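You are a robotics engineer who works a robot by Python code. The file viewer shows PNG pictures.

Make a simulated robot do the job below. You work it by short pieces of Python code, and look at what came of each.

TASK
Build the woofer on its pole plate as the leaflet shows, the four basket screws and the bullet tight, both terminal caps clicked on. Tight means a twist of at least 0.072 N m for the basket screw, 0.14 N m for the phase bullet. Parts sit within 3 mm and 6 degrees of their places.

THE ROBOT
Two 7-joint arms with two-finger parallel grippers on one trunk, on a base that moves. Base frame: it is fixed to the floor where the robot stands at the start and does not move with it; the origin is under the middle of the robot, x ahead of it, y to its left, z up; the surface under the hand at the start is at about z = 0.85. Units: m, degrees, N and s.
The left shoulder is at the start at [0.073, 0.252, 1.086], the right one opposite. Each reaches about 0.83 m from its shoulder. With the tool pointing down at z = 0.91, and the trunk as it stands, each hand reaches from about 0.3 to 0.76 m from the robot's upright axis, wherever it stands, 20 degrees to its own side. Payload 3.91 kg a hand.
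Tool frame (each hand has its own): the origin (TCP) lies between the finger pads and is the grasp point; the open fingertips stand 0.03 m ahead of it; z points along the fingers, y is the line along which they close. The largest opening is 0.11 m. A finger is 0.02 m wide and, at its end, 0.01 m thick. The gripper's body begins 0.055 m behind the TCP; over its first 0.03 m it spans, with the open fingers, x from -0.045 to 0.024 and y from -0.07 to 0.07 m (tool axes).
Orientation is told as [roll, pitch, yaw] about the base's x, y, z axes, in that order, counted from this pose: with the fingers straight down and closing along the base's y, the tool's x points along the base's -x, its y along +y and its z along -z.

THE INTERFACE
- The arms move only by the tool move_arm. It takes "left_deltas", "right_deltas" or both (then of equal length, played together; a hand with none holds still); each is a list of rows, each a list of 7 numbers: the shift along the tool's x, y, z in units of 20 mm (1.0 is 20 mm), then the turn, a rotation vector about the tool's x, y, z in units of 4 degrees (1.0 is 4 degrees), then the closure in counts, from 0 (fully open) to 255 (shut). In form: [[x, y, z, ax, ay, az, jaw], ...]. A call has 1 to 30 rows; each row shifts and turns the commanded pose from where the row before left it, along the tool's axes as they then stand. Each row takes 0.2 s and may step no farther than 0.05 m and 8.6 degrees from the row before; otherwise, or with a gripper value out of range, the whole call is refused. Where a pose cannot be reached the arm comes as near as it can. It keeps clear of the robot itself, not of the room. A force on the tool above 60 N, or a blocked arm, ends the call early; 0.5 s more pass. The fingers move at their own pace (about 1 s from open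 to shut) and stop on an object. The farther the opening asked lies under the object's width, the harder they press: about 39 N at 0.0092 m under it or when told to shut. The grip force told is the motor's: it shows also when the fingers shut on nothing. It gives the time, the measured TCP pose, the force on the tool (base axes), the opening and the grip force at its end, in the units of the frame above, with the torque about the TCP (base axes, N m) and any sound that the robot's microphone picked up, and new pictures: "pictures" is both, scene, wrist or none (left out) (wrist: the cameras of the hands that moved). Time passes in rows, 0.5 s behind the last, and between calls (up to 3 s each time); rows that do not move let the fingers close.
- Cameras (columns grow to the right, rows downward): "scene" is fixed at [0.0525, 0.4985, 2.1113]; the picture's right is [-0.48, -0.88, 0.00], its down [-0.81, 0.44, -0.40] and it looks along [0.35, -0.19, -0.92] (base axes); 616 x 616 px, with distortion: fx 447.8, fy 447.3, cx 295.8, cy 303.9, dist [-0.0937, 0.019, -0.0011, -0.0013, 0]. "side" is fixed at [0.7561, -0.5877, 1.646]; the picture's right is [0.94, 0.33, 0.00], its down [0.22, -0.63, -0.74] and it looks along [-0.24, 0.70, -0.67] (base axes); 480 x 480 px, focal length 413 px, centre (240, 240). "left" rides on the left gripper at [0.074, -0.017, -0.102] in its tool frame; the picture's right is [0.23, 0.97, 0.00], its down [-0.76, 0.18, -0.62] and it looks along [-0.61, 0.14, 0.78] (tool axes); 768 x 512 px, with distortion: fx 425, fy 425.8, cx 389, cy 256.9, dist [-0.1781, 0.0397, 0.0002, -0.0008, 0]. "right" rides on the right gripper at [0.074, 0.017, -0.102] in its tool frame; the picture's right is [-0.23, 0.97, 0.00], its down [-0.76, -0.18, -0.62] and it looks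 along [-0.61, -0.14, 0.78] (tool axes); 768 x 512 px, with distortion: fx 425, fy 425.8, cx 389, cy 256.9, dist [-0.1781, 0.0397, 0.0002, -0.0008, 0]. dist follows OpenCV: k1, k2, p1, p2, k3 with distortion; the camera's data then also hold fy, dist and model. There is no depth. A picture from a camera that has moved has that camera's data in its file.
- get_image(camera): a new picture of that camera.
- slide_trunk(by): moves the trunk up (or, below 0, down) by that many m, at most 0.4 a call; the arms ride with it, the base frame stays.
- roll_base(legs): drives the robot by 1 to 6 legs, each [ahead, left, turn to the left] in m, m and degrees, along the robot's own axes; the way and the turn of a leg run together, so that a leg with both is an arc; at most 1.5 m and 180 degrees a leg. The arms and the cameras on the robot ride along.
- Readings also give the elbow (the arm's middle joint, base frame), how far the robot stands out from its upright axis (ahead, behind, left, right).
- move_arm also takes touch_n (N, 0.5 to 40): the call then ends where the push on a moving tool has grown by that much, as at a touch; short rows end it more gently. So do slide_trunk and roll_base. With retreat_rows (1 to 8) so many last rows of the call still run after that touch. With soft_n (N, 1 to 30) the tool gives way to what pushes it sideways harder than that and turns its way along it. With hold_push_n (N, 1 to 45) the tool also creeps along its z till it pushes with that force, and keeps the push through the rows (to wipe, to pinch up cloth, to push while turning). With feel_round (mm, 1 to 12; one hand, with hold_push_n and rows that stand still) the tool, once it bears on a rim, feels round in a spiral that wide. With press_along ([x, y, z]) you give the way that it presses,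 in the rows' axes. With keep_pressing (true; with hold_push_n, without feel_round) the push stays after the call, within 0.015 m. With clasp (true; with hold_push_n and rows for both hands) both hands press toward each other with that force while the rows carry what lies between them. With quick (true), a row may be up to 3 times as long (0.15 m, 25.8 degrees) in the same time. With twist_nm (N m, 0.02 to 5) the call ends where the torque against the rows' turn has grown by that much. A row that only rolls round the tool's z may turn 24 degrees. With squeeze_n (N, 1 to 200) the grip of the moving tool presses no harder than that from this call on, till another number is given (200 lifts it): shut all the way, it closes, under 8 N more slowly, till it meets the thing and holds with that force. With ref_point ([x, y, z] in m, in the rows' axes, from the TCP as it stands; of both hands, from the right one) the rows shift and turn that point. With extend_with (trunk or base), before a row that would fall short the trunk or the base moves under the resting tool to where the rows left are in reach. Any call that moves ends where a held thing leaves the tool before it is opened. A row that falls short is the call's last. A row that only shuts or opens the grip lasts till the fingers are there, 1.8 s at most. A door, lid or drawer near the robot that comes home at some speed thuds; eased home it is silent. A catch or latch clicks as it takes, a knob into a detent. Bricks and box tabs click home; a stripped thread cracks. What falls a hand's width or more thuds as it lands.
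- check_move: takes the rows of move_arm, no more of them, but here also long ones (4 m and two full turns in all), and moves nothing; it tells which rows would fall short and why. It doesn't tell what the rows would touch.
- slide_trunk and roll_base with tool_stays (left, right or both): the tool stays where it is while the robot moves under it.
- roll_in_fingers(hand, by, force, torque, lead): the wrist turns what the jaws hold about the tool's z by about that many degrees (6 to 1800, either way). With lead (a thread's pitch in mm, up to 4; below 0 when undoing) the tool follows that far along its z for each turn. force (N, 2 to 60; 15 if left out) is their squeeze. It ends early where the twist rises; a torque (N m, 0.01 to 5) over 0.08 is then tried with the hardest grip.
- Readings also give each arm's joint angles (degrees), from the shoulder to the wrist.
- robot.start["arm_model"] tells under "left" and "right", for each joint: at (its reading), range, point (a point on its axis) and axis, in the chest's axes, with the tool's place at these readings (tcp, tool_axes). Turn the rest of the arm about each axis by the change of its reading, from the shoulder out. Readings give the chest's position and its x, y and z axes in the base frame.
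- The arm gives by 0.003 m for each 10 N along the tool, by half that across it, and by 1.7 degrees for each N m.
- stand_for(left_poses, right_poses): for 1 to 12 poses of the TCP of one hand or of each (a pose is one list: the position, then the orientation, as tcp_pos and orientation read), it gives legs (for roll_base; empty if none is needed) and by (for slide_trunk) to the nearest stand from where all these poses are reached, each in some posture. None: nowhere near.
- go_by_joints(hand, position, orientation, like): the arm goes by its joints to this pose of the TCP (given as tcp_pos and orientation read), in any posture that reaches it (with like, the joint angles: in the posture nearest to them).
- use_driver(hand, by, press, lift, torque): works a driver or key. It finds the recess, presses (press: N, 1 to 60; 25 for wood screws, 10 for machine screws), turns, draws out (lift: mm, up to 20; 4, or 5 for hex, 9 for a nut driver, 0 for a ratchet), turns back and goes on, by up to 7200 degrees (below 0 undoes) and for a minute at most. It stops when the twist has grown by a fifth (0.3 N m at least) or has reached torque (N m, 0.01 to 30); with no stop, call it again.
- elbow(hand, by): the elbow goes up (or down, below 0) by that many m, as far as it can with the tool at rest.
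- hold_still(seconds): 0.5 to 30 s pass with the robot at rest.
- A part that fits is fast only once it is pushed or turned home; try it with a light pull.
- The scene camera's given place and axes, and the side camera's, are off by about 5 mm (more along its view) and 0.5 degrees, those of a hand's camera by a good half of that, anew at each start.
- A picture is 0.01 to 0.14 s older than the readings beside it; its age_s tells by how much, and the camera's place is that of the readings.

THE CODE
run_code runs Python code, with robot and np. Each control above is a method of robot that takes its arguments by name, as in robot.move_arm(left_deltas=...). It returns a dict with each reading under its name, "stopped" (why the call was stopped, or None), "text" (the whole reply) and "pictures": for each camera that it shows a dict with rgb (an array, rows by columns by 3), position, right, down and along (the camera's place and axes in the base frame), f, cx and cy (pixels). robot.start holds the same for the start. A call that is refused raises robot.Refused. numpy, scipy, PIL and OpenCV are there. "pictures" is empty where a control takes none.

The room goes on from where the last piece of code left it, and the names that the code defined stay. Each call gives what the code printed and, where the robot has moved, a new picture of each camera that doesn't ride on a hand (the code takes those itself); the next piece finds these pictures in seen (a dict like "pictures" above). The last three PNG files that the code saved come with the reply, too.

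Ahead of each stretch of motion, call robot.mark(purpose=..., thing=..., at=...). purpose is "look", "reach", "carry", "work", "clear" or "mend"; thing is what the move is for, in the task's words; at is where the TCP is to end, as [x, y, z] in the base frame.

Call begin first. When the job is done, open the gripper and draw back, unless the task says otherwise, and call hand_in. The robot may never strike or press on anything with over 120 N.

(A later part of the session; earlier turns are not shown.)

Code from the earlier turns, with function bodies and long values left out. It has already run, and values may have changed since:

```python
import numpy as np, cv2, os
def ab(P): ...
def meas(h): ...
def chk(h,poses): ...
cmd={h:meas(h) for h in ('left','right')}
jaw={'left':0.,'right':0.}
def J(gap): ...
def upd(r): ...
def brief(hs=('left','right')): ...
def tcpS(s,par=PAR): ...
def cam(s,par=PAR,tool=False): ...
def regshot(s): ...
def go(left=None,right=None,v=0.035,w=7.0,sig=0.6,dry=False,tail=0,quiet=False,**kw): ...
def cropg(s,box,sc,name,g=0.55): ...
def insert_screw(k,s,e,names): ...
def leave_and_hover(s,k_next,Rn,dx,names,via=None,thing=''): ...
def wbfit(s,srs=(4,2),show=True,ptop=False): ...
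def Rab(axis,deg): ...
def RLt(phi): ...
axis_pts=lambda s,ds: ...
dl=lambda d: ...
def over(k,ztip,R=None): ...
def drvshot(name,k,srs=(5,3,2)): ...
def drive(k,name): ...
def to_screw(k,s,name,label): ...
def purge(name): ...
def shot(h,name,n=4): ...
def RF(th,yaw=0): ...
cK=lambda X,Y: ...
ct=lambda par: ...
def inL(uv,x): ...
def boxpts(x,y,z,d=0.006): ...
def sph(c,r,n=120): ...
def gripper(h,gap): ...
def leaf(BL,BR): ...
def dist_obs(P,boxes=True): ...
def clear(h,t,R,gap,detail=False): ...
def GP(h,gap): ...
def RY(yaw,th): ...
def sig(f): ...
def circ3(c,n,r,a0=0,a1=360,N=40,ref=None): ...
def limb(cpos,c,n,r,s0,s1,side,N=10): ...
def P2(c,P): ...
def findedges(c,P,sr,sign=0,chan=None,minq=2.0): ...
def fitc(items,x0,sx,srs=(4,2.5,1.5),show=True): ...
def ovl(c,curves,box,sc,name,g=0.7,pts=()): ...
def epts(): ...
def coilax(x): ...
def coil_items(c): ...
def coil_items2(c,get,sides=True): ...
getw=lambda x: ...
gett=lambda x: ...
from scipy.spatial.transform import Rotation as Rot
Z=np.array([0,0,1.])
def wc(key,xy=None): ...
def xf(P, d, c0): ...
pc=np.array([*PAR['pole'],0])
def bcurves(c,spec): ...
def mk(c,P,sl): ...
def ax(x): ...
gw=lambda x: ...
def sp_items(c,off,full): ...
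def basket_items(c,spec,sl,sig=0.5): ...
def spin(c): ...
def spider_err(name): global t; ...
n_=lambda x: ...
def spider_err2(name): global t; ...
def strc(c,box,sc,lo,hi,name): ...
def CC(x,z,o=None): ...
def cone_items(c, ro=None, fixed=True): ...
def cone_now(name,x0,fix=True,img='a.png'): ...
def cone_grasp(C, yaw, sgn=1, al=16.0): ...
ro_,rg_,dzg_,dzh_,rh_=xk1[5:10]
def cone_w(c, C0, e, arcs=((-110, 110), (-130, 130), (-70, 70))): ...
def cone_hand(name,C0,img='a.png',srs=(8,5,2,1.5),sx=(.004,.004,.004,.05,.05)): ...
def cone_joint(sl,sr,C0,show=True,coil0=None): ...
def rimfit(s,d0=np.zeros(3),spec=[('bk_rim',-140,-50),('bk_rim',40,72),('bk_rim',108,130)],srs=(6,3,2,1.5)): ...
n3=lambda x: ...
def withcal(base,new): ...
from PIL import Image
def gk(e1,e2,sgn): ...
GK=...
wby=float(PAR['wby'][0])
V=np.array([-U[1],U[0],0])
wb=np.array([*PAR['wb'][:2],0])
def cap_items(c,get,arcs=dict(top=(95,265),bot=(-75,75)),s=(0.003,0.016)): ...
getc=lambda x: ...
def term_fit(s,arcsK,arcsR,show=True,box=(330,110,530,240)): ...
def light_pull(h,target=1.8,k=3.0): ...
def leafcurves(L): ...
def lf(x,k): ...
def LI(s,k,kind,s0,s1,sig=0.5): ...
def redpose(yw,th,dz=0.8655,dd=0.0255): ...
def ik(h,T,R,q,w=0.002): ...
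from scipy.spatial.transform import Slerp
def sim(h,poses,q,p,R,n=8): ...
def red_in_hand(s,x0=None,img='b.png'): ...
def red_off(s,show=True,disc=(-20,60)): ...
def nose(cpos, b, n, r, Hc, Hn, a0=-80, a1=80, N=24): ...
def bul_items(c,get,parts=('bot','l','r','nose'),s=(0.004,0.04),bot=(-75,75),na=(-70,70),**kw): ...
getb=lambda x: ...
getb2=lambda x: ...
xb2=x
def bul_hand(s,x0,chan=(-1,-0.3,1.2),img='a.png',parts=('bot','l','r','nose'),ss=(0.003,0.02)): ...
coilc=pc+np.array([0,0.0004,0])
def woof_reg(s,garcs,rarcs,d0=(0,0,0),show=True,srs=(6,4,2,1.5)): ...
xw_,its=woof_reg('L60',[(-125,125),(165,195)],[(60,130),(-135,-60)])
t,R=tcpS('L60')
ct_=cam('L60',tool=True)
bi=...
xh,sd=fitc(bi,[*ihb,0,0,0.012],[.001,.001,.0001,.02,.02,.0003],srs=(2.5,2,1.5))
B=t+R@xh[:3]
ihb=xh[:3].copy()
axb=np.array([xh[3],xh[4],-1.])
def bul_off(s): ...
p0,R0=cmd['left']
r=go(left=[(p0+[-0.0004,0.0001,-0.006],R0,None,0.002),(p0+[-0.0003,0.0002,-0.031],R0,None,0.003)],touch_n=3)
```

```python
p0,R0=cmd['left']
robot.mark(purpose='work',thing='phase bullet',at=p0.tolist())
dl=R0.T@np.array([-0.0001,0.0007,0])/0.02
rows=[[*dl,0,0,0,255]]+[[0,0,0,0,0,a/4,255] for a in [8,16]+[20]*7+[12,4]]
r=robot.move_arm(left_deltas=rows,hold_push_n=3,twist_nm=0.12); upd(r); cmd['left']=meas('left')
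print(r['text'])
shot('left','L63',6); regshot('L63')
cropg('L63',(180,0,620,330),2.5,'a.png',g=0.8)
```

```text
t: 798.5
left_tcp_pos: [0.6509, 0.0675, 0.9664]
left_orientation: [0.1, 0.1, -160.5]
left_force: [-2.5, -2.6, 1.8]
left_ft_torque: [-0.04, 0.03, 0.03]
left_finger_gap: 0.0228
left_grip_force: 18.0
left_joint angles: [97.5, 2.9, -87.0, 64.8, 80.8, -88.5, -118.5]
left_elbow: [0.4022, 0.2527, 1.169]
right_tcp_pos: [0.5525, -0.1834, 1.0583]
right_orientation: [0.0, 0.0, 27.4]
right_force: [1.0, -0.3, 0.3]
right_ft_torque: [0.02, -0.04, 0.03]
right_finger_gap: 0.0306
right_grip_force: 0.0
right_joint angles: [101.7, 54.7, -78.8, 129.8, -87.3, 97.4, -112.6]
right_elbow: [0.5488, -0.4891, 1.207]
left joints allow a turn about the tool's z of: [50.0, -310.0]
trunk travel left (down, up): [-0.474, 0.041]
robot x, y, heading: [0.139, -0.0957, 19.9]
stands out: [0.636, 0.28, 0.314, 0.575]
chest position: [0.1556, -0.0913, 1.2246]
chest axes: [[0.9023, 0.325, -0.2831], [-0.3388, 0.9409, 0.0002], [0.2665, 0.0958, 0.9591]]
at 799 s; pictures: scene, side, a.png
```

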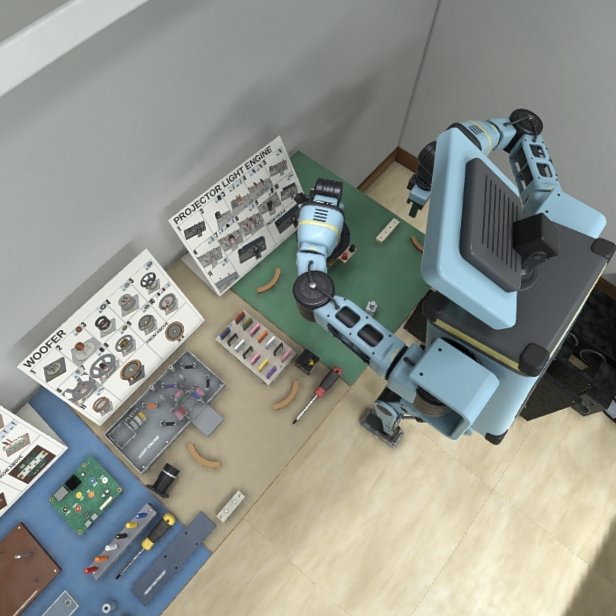

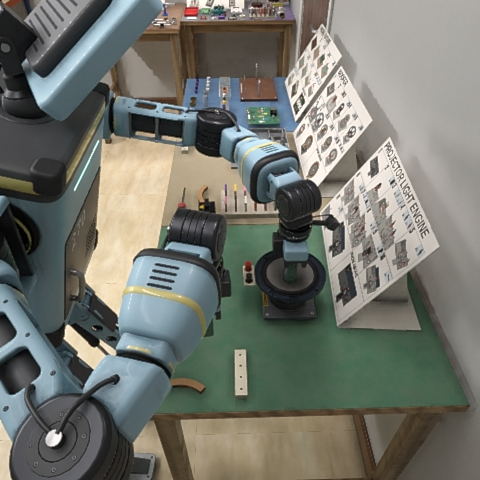

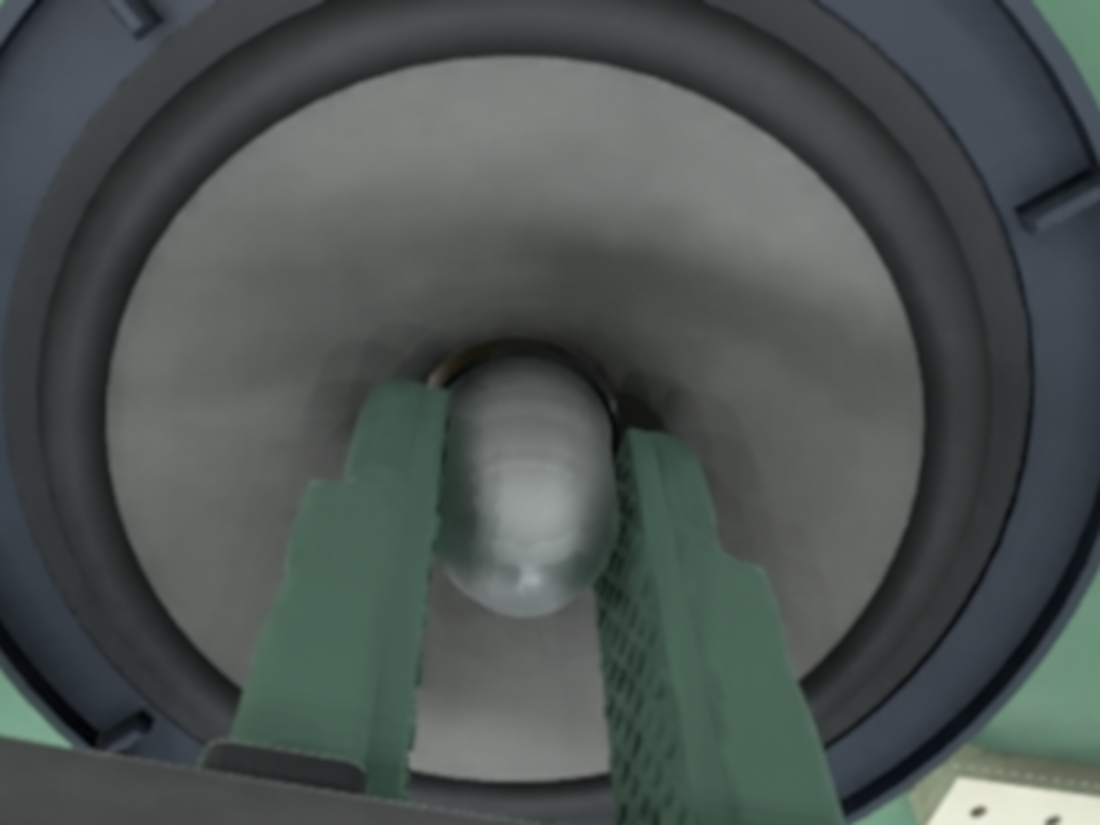

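```python
p0,R0=cmd['left']
dl=R0.T@np.array([-0.0002,-0.0003,0.0005])/0.02
jo=J(0.031)
rows=[[*dl,0,0,0,jo],[0,0,0,0,0,0,jo]]+[[0,0,0,0,0,-a/4,jo] for a in [10,20]+[23]*6+[12]]
r=robot.move_arm(left_deltas=rows); upd(r); cmd['left']=meas('left'); jaw['left']=jo; brief(('left',)); print(r['stopped'])
shot('left','L64',6); regshot('L64')
def bul_top(s,z0):
    xw_,its=woof_reg(s,[(-110,110)],[(70,125),(-130,-70)],show=False)
    c=cam(s); t,R=tcpS(s)
    bi=bul_items(c,lambda x:(x[:3]+xw_[:3],Z,0.0122,*xb2[4:6]),parts=('nose',),minq=0.5,na=(-75,75))
    x,sd=fitc(bi,pc+Z*z0,[.0002,.0002,.004],srs=(4,3,2),show=False)
    print(s,'foot rel. pole',np.round((x-pc)*1000,2),'tips z',round((t+R[:,2]*0.0298-xw_[:3])[2],4),'tcp off',np.round((t+R[:,2]*0.025-xw_[:3]-pc)[:2]*1000,2))
    ovl(c,[i['fn'](x) for i in bi]+[i['fn'](xw_) for i in its],(180,0,620,330),2.5,'a.png',g=0.8); return x
bul_top('L64',0.9018)
r=robot.roll_in_fingers(hand='left',by=720,force=15,torque=0.22,lead=0.4); upd(r); cmd['left']=meas('left'); print(r['text'])
shot('left','L65',6); regshot('L65'); bul_top('L65',0.900)
```

```text
left ab [ 0.6357 -0.1556] [0.6509, 0.0678, 0.9665] [0.4, 0.0, 19.7] F [-1.4, 0.6, 0.4] T [-0.01, -0.01, 0.0] gap 0.0309 grip 0.1 err [0. 0. 0.] q [91.0, 1.8, -75.9, 64.8, 70.0, -95.5, 60.0]
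None
L64 foot rel. pole [ 1.500e-01 -1.130e+00  9.018e+02] tips z 0.9367 tcp off [-0.44 -0.63]
t: 838.3
left_tcp_pos: [0.6511, 0.068, 0.9633]
left_orientation: [0.3, 0.0, -160.3]
left_force: [0.2, 0.3, -0.3]
left_mean force: [-0.14, -0.01, -0.17]
left_ft_torque: [0.01, 0.02, 0.02]
left_finger_gap: 0.036
left_grip_force: 0.0
left_joint angles: [85.4, 0.2, -66.3, 65.0, 60.6, -100.6, -122.6]
left_elbow: [0.3956, 0.2344, 1.113]
right_tcp_pos: [0.5528, -0.1831, 1.0583]
right_orientation: [0.0, 0.0, 27.4]
right_force: [-0.5, 0.2, -0.2]
right_mean force: [0.11, 0.16, 0.25]
right_ft_torque: [-0.02, 0.0, 0.02]
right_finger_gap: 0.0306
right_grip_force: 0.1
right_joint angles: [101.7, 54.7, -78.8, 129.8, -87.3, 97.4, -112.6]
right_elbow: [0.5488, -0.4891, 1.207]
trunk travel left (down, up): [-0.474, 0.04]
robot x, y, heading: [0.139, -0.0956, 19.9]
stands out: [0.636, 0.28, 0.316, 0.575]
chest position: [0.1559, -0.0909, 1.2246]
chest axes: [[0.9023, 0.325, -0.2833], [-0.3388, 0.9408, 0.0], [0.2665, 0.096, 0.959]]
fingers rolled: 720.0
strokes: 5
L65 foot rel. pole [ 5.6000e-01 -5.2000e-01  8.9921e+02] tips z 0.935 tcp off [ 0.65 -0.49]
at 838 s; pictures: scene, side, a.png
```

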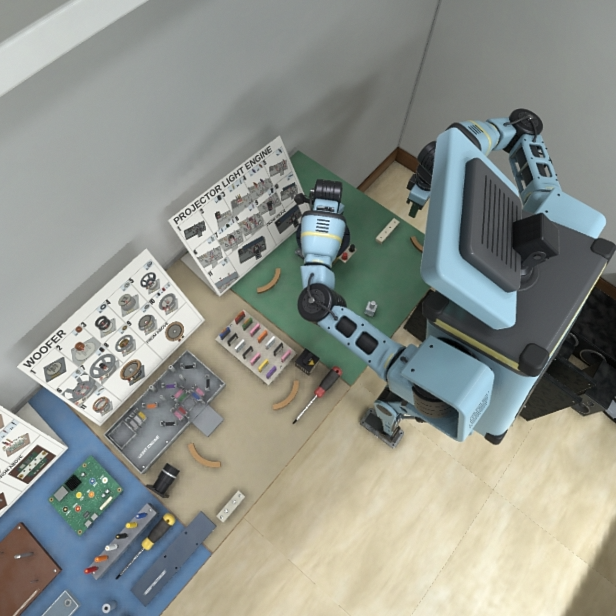

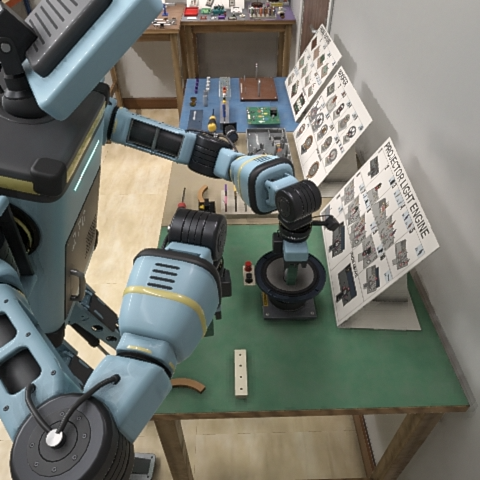

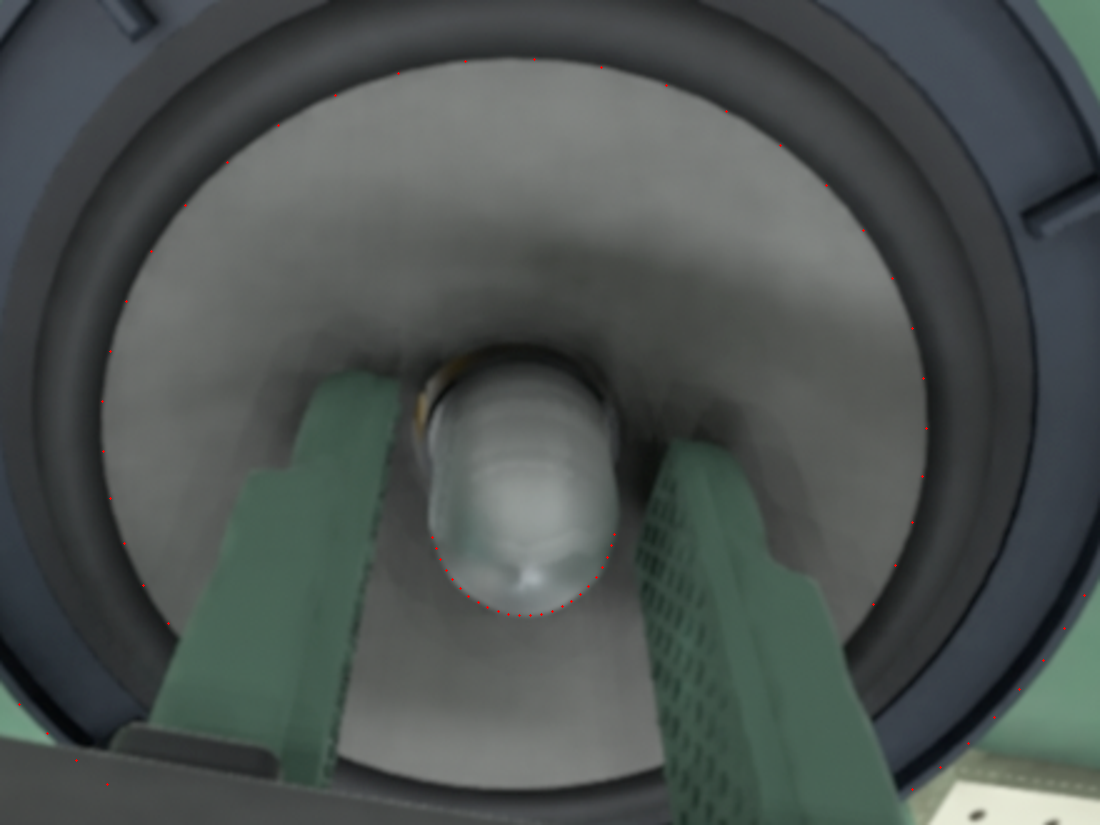

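```python
p0,R0=cmd['left']; jo=J(0.031)
dl=R0.T@np.array([-0.0003,0.0003,0.0024])/0.02/9
rows=[[*(Rot.from_rotvec([0,0,np.radians(c0)]).as_matrix()@dl),0,0,-a/4,jo] for a,c0 in zip([10,20]+[23]*6+[12],np.r_[0,np.cumsum([10,20]+[23]*6)])]
r=robot.move_arm(left_deltas=rows); upd(r); cmd['left']=meas('left'); brief(('left',)); print(r['stopped'])
shot('left','L66',6); regshot('L66'); bul_top('L66',0.8995)
r=robot.roll_in_fingers(hand='left',by=1440,force=15,torque=0.22,lead=0.2); upd(r); cmd['left']=meas('left'); print(r['text'])
shot('left','L67',6); regshot('L67'); bul_top('L67',0.897)
```

```text
left ab [ 0.6364 -0.1547] [0.6513, 0.0689, 0.9663] [0.0, -0.5, 19.7] F [-0.5, 0.0, -0.1] T [0.0, 0.0, 0.02] gap 0.031 grip 0.0 err [0. 0. 0.] q [73.9, -7.8, -43.6, 65.4, 34.7, -112.0, 46.8]
None
L66 foot rel. pole [ 1.0000e-01 -1.0500e+00  8.9966e+02] tips z 0.9372 tcp off [-0.35 -0.17]
t: 879.7
left_tcp_pos: [0.6527, 0.0677, 0.9645]
left_orientation: [-0.1, -0.5, -112.5]
left_force: [-0.2, 0.2, 0.0]
left_mean force: [-0.13, -0.06, -0.07]
left_ft_torque: [-0.02, -0.05, 0.0]
left_finger_gap: 0.036
left_grip_force: 0.0
left_joint angles: [80.4, -3.0, -56.5, 64.1, 50.6, -105.8, -78.9]
left_elbow: [0.3901, 0.2151, 1.0907]
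right_tcp_pos: [0.5528, -0.1831, 1.0582]
right_orientation: [0.0, 0.0, 27.4]
right_force: [0.8, 0.0, -0.3]
right_mean force: [-0.06, -0.02, 0.16]
right_ft_torque: [-0.01, -0.01, -0.01]
right_finger_gap: 0.0306
right_grip_force: 0.1
right_joint angles: [101.6, 54.7, -78.9, 129.8, -87.4, 97.4, -112.6]
right_elbow: [0.5462, -0.4852, 1.2094]
trunk travel left (down, up): [-0.474, 0.04]
robot x, y, heading: [0.139, -0.0956, 19.9]
stands out: [0.594, 0.28, 0.316, 0.575]
chest position: [0.1557, -0.091, 1.225]
chest axes: [[0.9026, 0.3251, -0.2822], [-0.3388, 0.9408, 0.0], [0.2655, 0.0956, 0.9594]]
fingers rolled: 521.0
strokes: 6
stopped: the twist at the wrist rose to the torque asked for
L67 foot rel. pole [ 6.5000e-01 -4.0000e-02  8.9795e+02] tips z 0.9353 tcp off [ 0.84 -0.56]
at 880 s; pictures: scene, side, a.png
```

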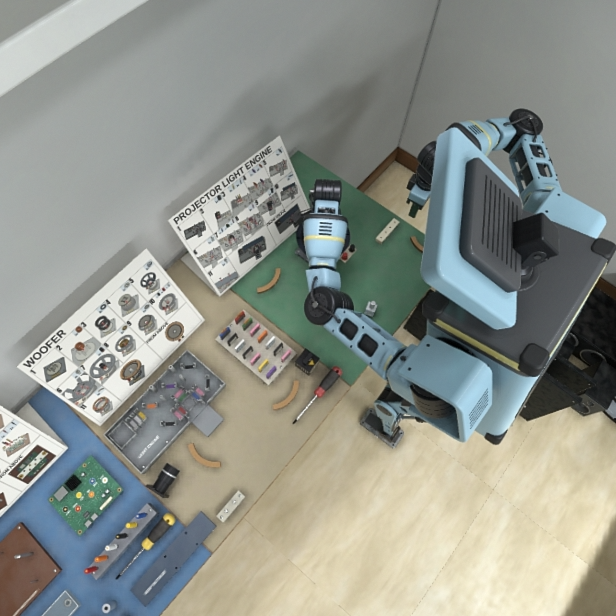

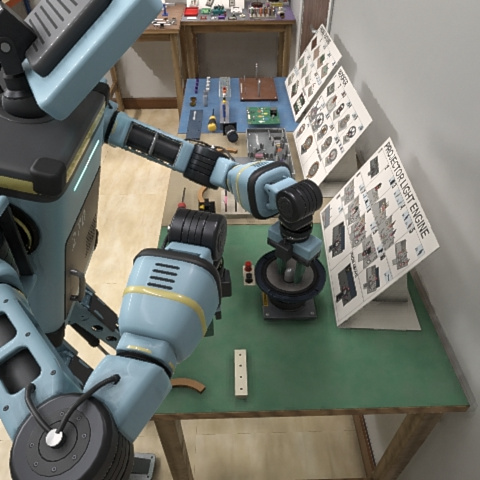

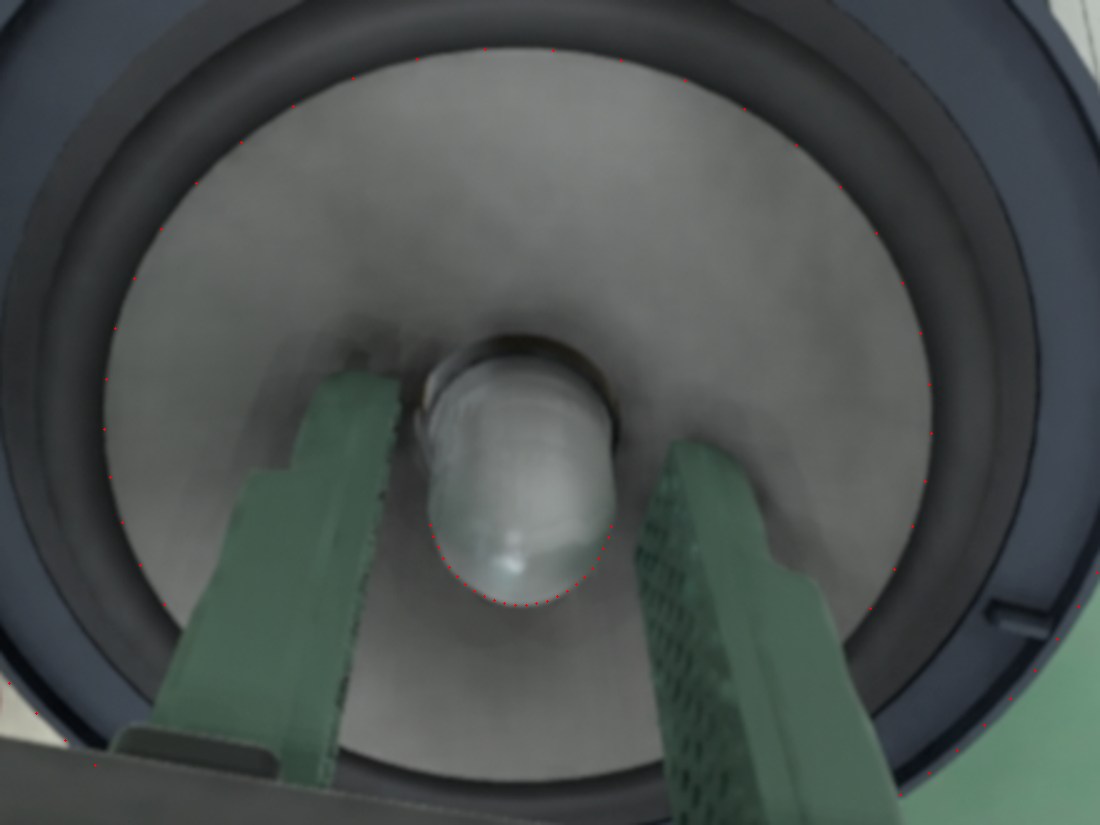

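```python
def garc(x,r,z,a0,a1,N=20):
    # x: centre of curvature (2), direction
    t=x[2]+np.radians(np.linspace(a0,a1,N)); return np.c_[x[0]+r*np.cos(t),x[1]+r*np.sin(t),np.full(N,z)]
def gend(x,ang,r0,r1,z,N=8):
    t=x[2]+np.radians(ang); rr=np.linspace(r0,r1,N); return np.c_[x[0]+rr*np.cos(t),x[1]+rr*np.sin(t),np.full(N,z)]
def gpose(k):
    m,a,_=GK[k]; a=np.radians(a+19.7); return np.r_[m-0.073*np.array([np.cos(a),np.sin(a)]),a]
def gout(x,ri,ro,zt,ha,zb=None):
    L=[garc(x,ri,zt,-ha,ha,30),garc(x,ro,zt,-ha,ha,30),gend(x,ha,ri,ro,zt),gend(x,-ha,ri,ro,zt)]
    if zb: L+=[garc(x,ro,zb,-ha,ha,30)]
    return L
g2=gpose(2); ims=[]
for s in ('R66','L28','L23','L60','L62'):
    c=cam(s); uv=P2(c,np.r_[GK[2][0],0.853][None])[0].astype(int); print(s,uv)
    box=(max(0,uv[0]-90),max(0,uv[1]-70),min(768,uv[0]+90),uv[1]+70)
    if box[2]>box[0]+20: ims.append(ovl(c,gout(g2,0.0655,0.080,0.8553,42.7,0.8493),box,3,None,g=0.8))
W_=Image.new('RGB',(1080,420*((len(ims)+1)//2)))
for i,im in enumerate(ims): W_.paste(im,((i%2)*540,(i//2)*420))
W_.save('a.png')
```

```text
R66 [331 181]
L28 [649 307]
L23 [142  11]
L60 [629 214]
L62 [650 238]
at 880 s; pictures: a.png
```

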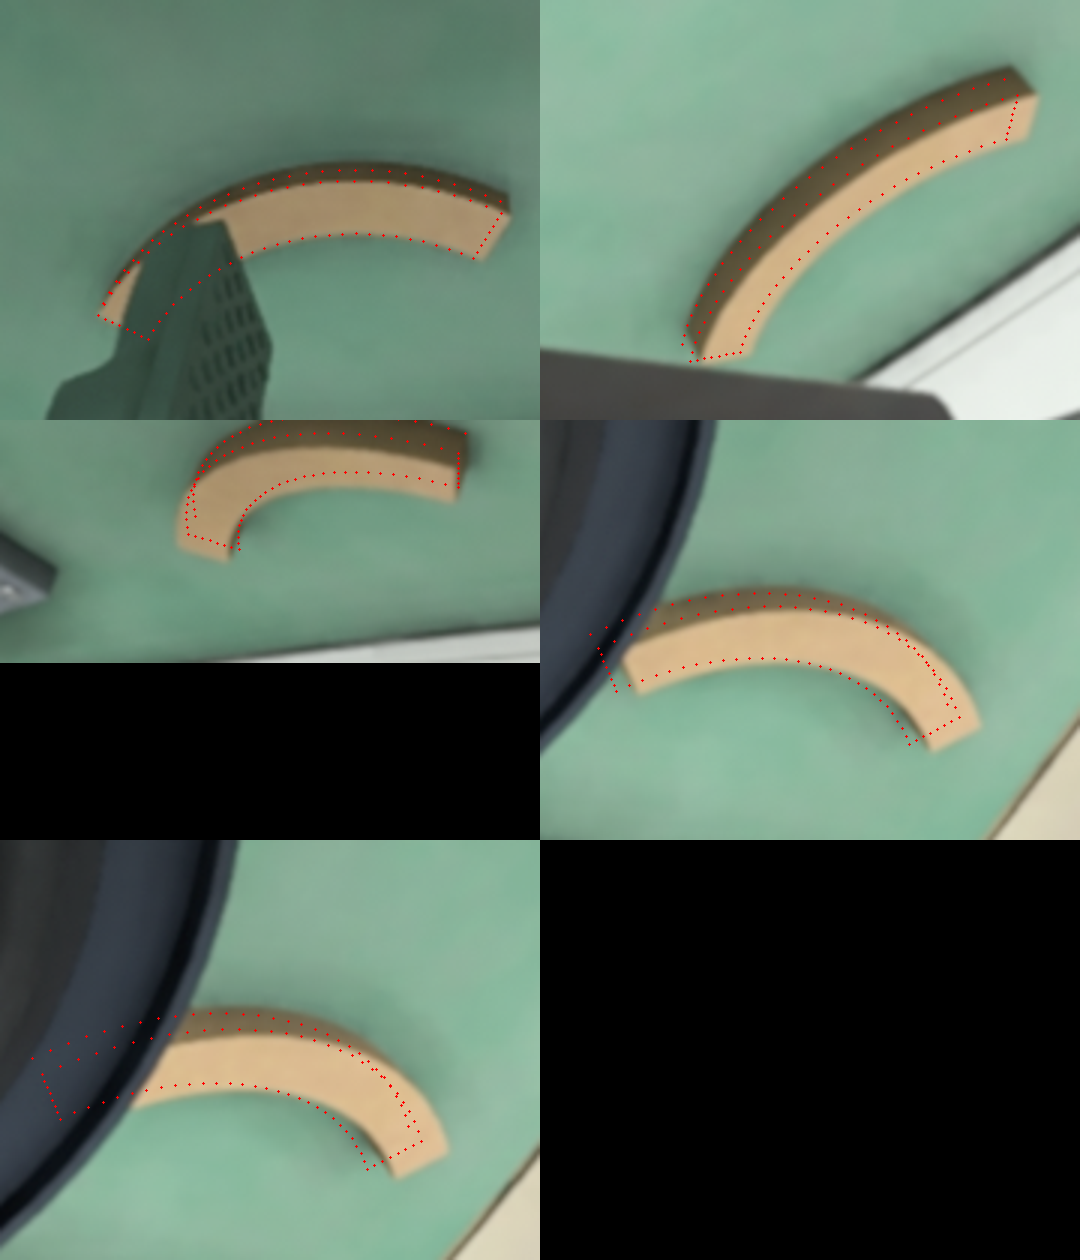

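```python
def gitems(c,get,spec,tag='',chan=(1,-0.2,-0.4),**kw):
    # get(x)->(pose3, ri, ro, zt, ha, off3); spec: list of ('i'|'o'|'b', a0,a1) or ('e',sign)
    L=[]
    for sp in spec:
        def f(x,sp=sp):
            g,ri,ro,zt,ha,o=get(x)
            if sp[0]=='e': return gend(g,ha*sp[1],ri+0.0025,ro-0.0025,zt)+o
            if sp[0]=='b': return garc(g,ro,0.8495,sp[1],sp[2])+o
            return garc(g,ri if sp[0]=='i' else ro,zt,sp[1],sp[2])+o
        L.append(dict(c=c,tag=tag+str(sp),fn=f,chan=chan if sp[0]!='b' else (0,1,0.5),minq=3,**kw))
    return L
def mkget(i): return lambda x:(x[:3],x[3],x[4],x[5],x[6],x[7+3*i:10+3*i])
views=[('R66',[('i',-40,10),('o',-40,10),('e',-1),('b',-38,5)]),('L28',[('i',-40,38),('o',-40,38),('e',-1),('b',-38,25)]),('L23',[('i',-40,10),('o',-40,40),('e',1),('e',-1)]),('L60',[('i',0,40),('o',-40,40),('e',1),('e',-1),('b',0,30)])]
its=sum([gitems(cam(s),mkget(i),sp,s) for i,(s,sp) in enumerate(views)],[])
x0=np.r_[g2+[-0.001,0.002,0],0.0655,0.080,0.8593,42.7,np.zeros(12)]
x,sd=fitc(its,x0,[.004,.004,.05,.002,.002,.002,2]+[.0007]*12,srs=(6,4,2.5,1.5)); print(np.round(x[:7],4),np.round(sd[:7],4),np.round(x[7:]*1000,1)); xg2=x
ims=[]
for s,_ in views:
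    c=cam(s); uv=P2(c,np.r_[GK[2][0],0.853][None])[0].astype(int)
    box=(max(0,uv[0]-90),max(0,uv[1]-70),min(768,uv[0]+90),uv[1]+70)
    ims.append(ovl(c,[i['fn'](x) for i in its if i['tag'].startswith(s)],box,3,None,g=0.8))
W_=Image.new('RGB',(1080,840))
for i,im in enumerate(ims): W_.paste(im,((i%2)*540,(i//2)*420))
W_.save('a.png')
```

```text
R66('i', -40, 10) 20 mean 0.15 sd 0.05
   R66('o', -40, 10) 20 mean -0.04 sd 0.10
   R66('e', -1) 8 mean 0.00 sd 0.05
   R66('b', -38, 5) 20 mean -0.12 sd 0.10
   L28('i', -40, 38) 20 mean -0.14 sd 0.05
   L28('o', -40, 38) 20 mean 0.08 sd 0.07
   L28('e', -1) 8 mean 0.01 sd 0.05
   L28('b', -38, 25) 20 mean 0.06 sd 0.05
   L23('i', -40, 10) 20 mean -0.03 sd 0.06
   L23('o', -40, 40) 20 mean 0.05 sd 0.15
   L23('e', 1) 8 mean -0.14 sd 0.05
   L23('e', -1) 8 mean -0.04 sd 0.10
   L60('i', 0, 40) 20 mean -0.03 sd 0.05
   L60('o', -40, 40) 20 mean 0.03 sd 0.15
   L60('e', 1) 8 mean 0.06 sd 0.14
   L60('e', -1) 8 mean 0.04 sd 0.02
   L60('b', 0, 30) 20 mean 0.00 sd 0.10
[ 0.6912  0.2881 -2.769   0.0654  0.0799  0.8606 43.1687] [7.000e-04 5.000e-04 1.400e-03 4.000e-04 4.000e-04 1.000e-04 2.152e-01] [ 0.5 -0.4 -0.5 -1.3  0.6 -0.1  0.3 -0.   1.4 -0.1 -0.1 -0.2]
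at 880 s; pictures: a.png
```

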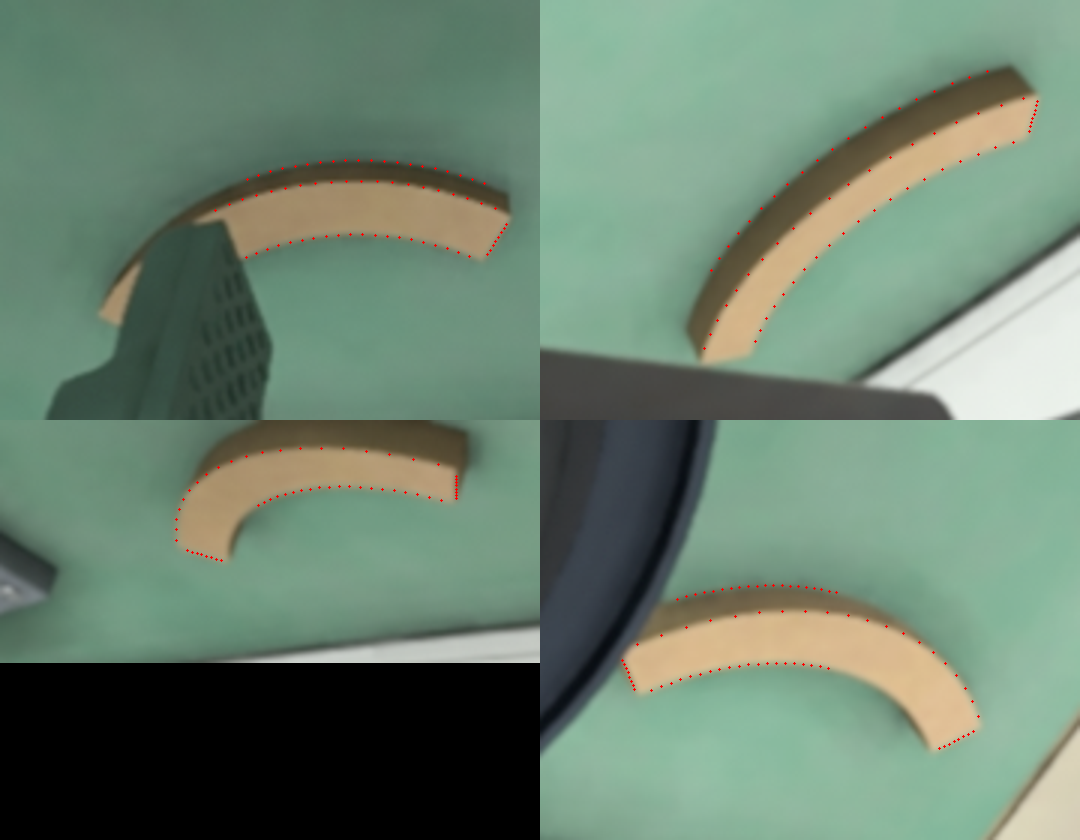

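```python
GD=dict(ri=xg2[3],ro=xg2[4],t=xg2[5]-0.8495,ha=xg2[6])
GP_={1:gpose(1),2:xg2[:3].copy(),3:gpose(3),4:gpose(4)}
def ggrasp(g,zb,yaw_hint,at=0.0,h=0.0053):
    a=g[2]+np.radians(at); e=np.array([np.cos(a),np.sin(a),0])
    psi=np.degrees(a)-19.7-90; psi=yaw_hint+((psi-yaw_hint+90)%180-90)
    return np.r_[g[:2],0]+e*0.0723+Z*(zb+h+0.0298),RY(psi,0),psi
T2,RG2,ps=ggrasp(GP_[2],0.8495,-90); T1,RG1,ps1=ggrasp(GP_[1],0.8495,0); print(ab(T2),ps,ab(T1),ps1)
cmd['left']=meas('left'); cmd['right']=meas('right'); p0,R0=cmd['left']; jaw['left']=J(0.036)
WL=[(p0+Z*0.035,R0,None,0.014),(p0+Z*0.05+V*0.06,Slerp([0,1],Rot.from_matrix([R0,RG2]))(0.4).as_matrix(),J(0.024),0.03),(T2+Z*0.09,RG2,J(0.024),0.035),(T2+Z*0.022,RG2,J(0.024),0.018)]
WR=[(T1+Z*0.08,RG1,J(0.024),0.015),(T1+Z*0.022,RG1,J(0.024),0.01)]
TFar,RFar,_=ggrasp(np.r_[wb[:2],wby],0.9427,-90); TRight,RRight,_=ggrasp(np.r_[wb[:2],wby-np.pi/2],0.9427,0)
print(chk('left',[(w[0],w[1]) for w in WL]+[(T2,RG2),(T2+Z*0.13,RG2),(TRight+Z*0.04,RRight),(TRight,RRight)]))
print(chk('right',[(w[0],w[1]) for w in WR]+[(T1,RG1),(T1+Z*0.1,RG1),(TFar+Z*0.04,RFar),(TFar,RFar)]))
print(clear('left',T2,RG2,0.024,True),clear('right',TFar,RFar,0.024,True))
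```

```text
[0.6756 0.0361] -88.35184458365535 [ 0.3914 -0.3753] 1.7767909795403938
every row is in reach
right hand would fall short: row 5, 6 (row 5: the arm would meet the other arm; short by 0.153 m and 36.0 degrees; the last pose is in reach with the trunk moved by -0.15 m; with extend_with the robot looks for a place from which the rows are in reach)
{'fing': 25, 'rail': 67, 'box': 91, 'flange': 102, 'motor': 120, 'cam': 77} {'fing': 60, 'rail': 73, 'box': 104, 'flange': 108, 'motor': 126, 'cam': 114}
at 880 s; pictures: scene, side
```

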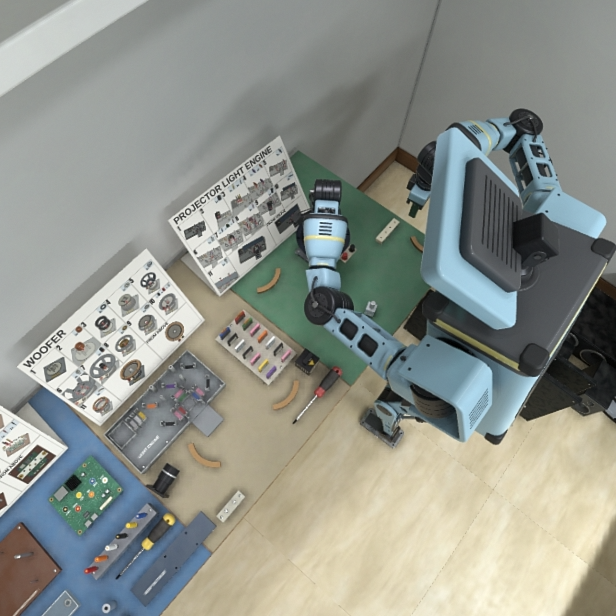

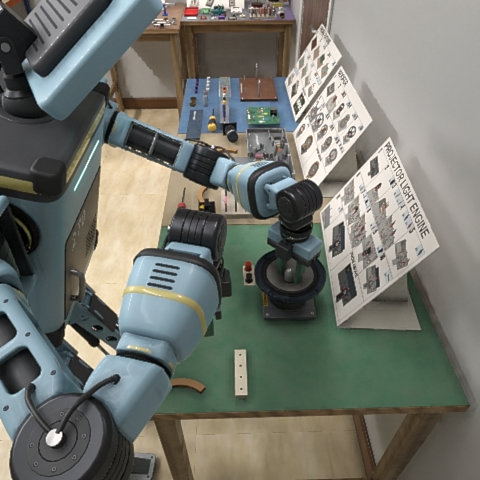

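```python
robot.mark(purpose='reach',thing='cork gaskets',at=T2.tolist())
r=go(left=WL,right=WR); print(r['stopped'])
shot('left','L68',6); regshot('L68'); shot('right','R89',6); regshot('R89')
def gview(s,g,zt,name,box=(200,0,600,330),sc=2.6):
    ovl(cam(s),gout(g,GD['ri'],GD['ro'],zt,GD['ha']),box,sc,name,g=0.8)
gview('L68',GP_[2],0.8606,'a.png'); gview('R89',GP_[1],0.8606,'b.png')
```

```text
left ab [0.6751 0.0367] [0.6232, 0.2621, 0.9069] [-0.2, -0.1, -68.8] F [0.8, -0.3, -0.1] T [0.02, 0.01, -0.03] gap 0.0239 grip 0.0 err [-0.6  0.3  0.3] q [80.3, 22.6, -65.4, 69.6, 62.9, -93.7, -47.8]
right ab [ 0.3921 -0.3754] [0.4957, -0.2213, 0.9067] [-0.1, 0.1, 21.4] F [0.3, 1.3, -0.5] T [-0.03, 0.02, 0.0] gap 0.0248 grip 0.0 err [0.7 0.1 0.1] q [81.8, 61.2, -91.2, 138.4, -115.0, 84.1, -103.0]
None
at 884 s; pictures: scene, side, a.png, b.png
```

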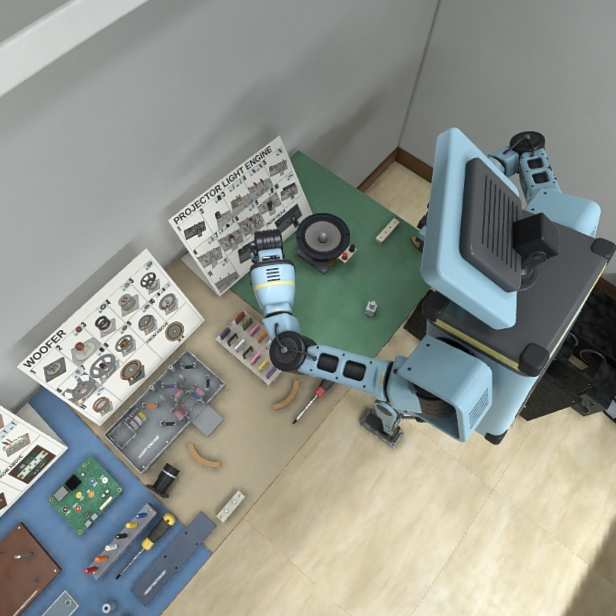

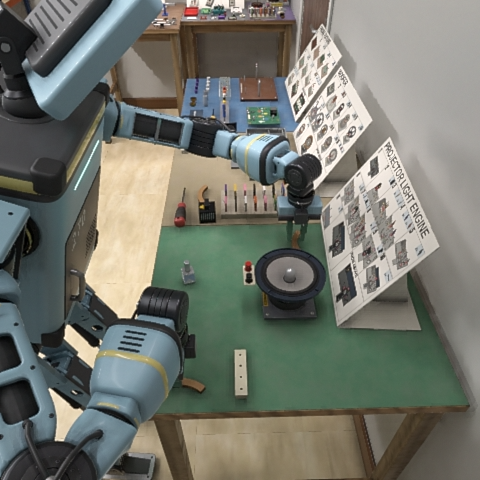

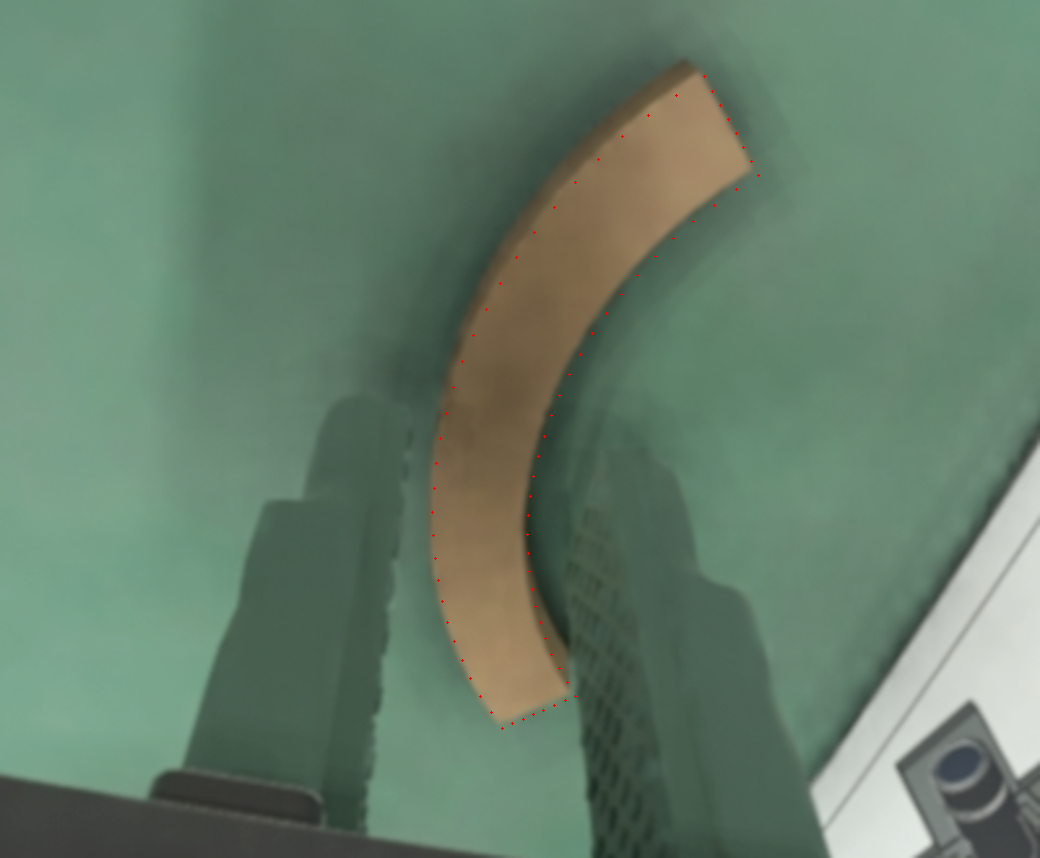

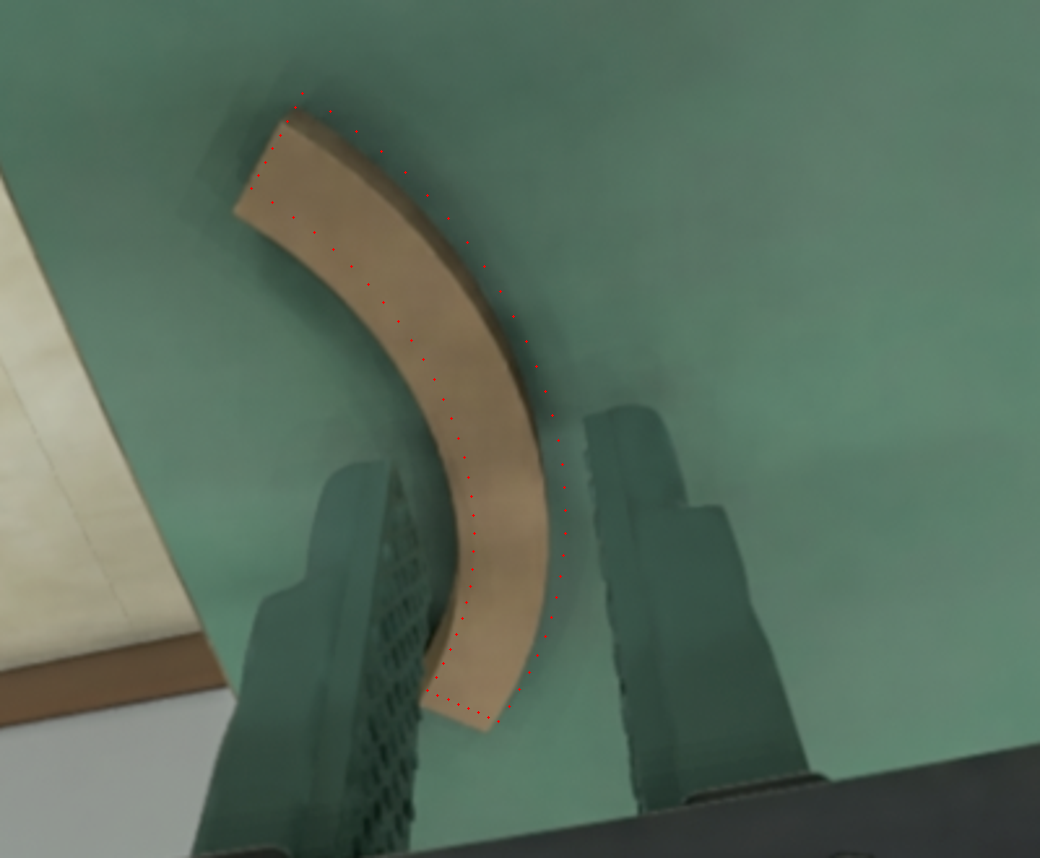

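```python
def gframe(x):
    # x: top-face mid point (3), direction, tilt(2) -> origin at centre of curvature on top face, axes
    Rg=Rot.from_rotvec([x[4],x[5],0]).as_matrix()@Rot.from_rotvec([0,0,x[3]]).as_matrix()
    return x[:3]-Rg[:,0]*0.0723,Rg
def gpts(x,kind,a0=0,a1=0,N=20,D=None):
    D=D or GD; O,Rg=gframe(x)
    if kind=='e':
        t=np.radians(a0*D['ha']); rr=np.linspace(D['ri']+0.0025,D['ro']-0.0025,8); P=np.c_[rr*np.cos(t),rr*np.sin(t),0*rr]
    else:
        t=np.radians(np.linspace(a0,a1,N)); r=D['ri'] if kind=='i' else D['ro']; P=np.c_[r*np.cos(t),r*np.sin(t),0*t]
    return O+P@Rg.T
def visible(s,P,gap):
    # drop points that a finger hides (tool-frame boxes)
    t,R=tcpS(s); c0=cam(s,tool=True)['position']; Q=(P-t)@R; ok_=np.ones(len(P),bool)
    for f in np.linspace(0.5,1,60):
        q=c0+(Q-c0)*f
        ok_&=~((np.abs(q[:,0])<0.0115)&(np.abs(q[:,1])>gap/2-0.0012)&(np.abs(q[:,1])<gap/2+0.018)&(q[:,2]<0.031))
    return ok_
def gfit(s,x0,sx,gap,srs=(9,5,3,1.5),name=None,chan=(1,-0.3,-0.3),box=(200,0,600,330),sc=2.6,show=False):
    c=cam(s); x=np.array(x0,float)
    for rep in range(2):
        its=[]
        for kind,args in [('i',(-41,41,42)),('o',(-41,41,42)),('e',(1,)),('e',(-1,))]:
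            m=visible(s,gpts(x,kind,*args),gap)
            idx=np.where(m)[0]
            for seg in np.split(idx,np.where(np.diff(idx)>1)[0]+1):
                if len(seg)>=3: its.append(dict(c=c,tag=kind+str(args[0]),fn=(lambda kind,args,seg:lambda y:gpts(y,kind,*args)[seg])(kind,args,seg),chan=chan,minq=1.5,sig=0.3))
        x,sd=fitc(its,np.r_[x[:2],x0[2],x[3],x0[4:]] if rep else x0,sx,srs=srs if rep==0 else (3,2,1.5),show=show and rep==1)
    if name: ovl(c,[i['fn'](x) for i in its],box,sc,name,g=0.8)
    return x,sd
def g6(g,zt): return np.r_[g[:2]+0.0723*np.array([np.cos(g[2]),np.sin(g[2])]),zt,g[2],0,0]
def g3(x): return np.r_[gframe(x)[0][:2],x[3]]
XG={}
for k,s,nm in ((2,'L68','a.png'),(1,'R89','b.png')):
    XG[k],sd=gfit(s,g6(GP_[k],0.8606),[.005,.005,.001,.05,1e-6,1e-6],0.024,name=nm,show=True)
    print(k,np.round((XG[k]-g6(GP_[k],0.8606))*1000,2),np.round(sd*1000,2))
```

```text
i-41 40 mean 0.08 sd 0.28
   o-41 41 mean 0.01 sd 0.37
   e1 8 mean -0.01 sd 0.06
   e-1 8 mean 0.00 sd 0.09
2 [-0.91  0.22 -0.1   0.82 -0.   -0.  ] [0.03 0.04 0.09 0.64 0.   0.  ]
   i-41 36 mean 0.19 sd 0.29
   o-41 42 mean -0.12 sd 0.13
   e1 8 mean -0.06 sd 0.05
   e-1 6 mean 0.15 sd 0.05
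1 [ 3.58 -2.29 -0.6  10.21  0.   -0.  ] [0.05 0.02 0.12 0.76 0.   0.  ]
at 884 s; pictures: a.png, b.png
```

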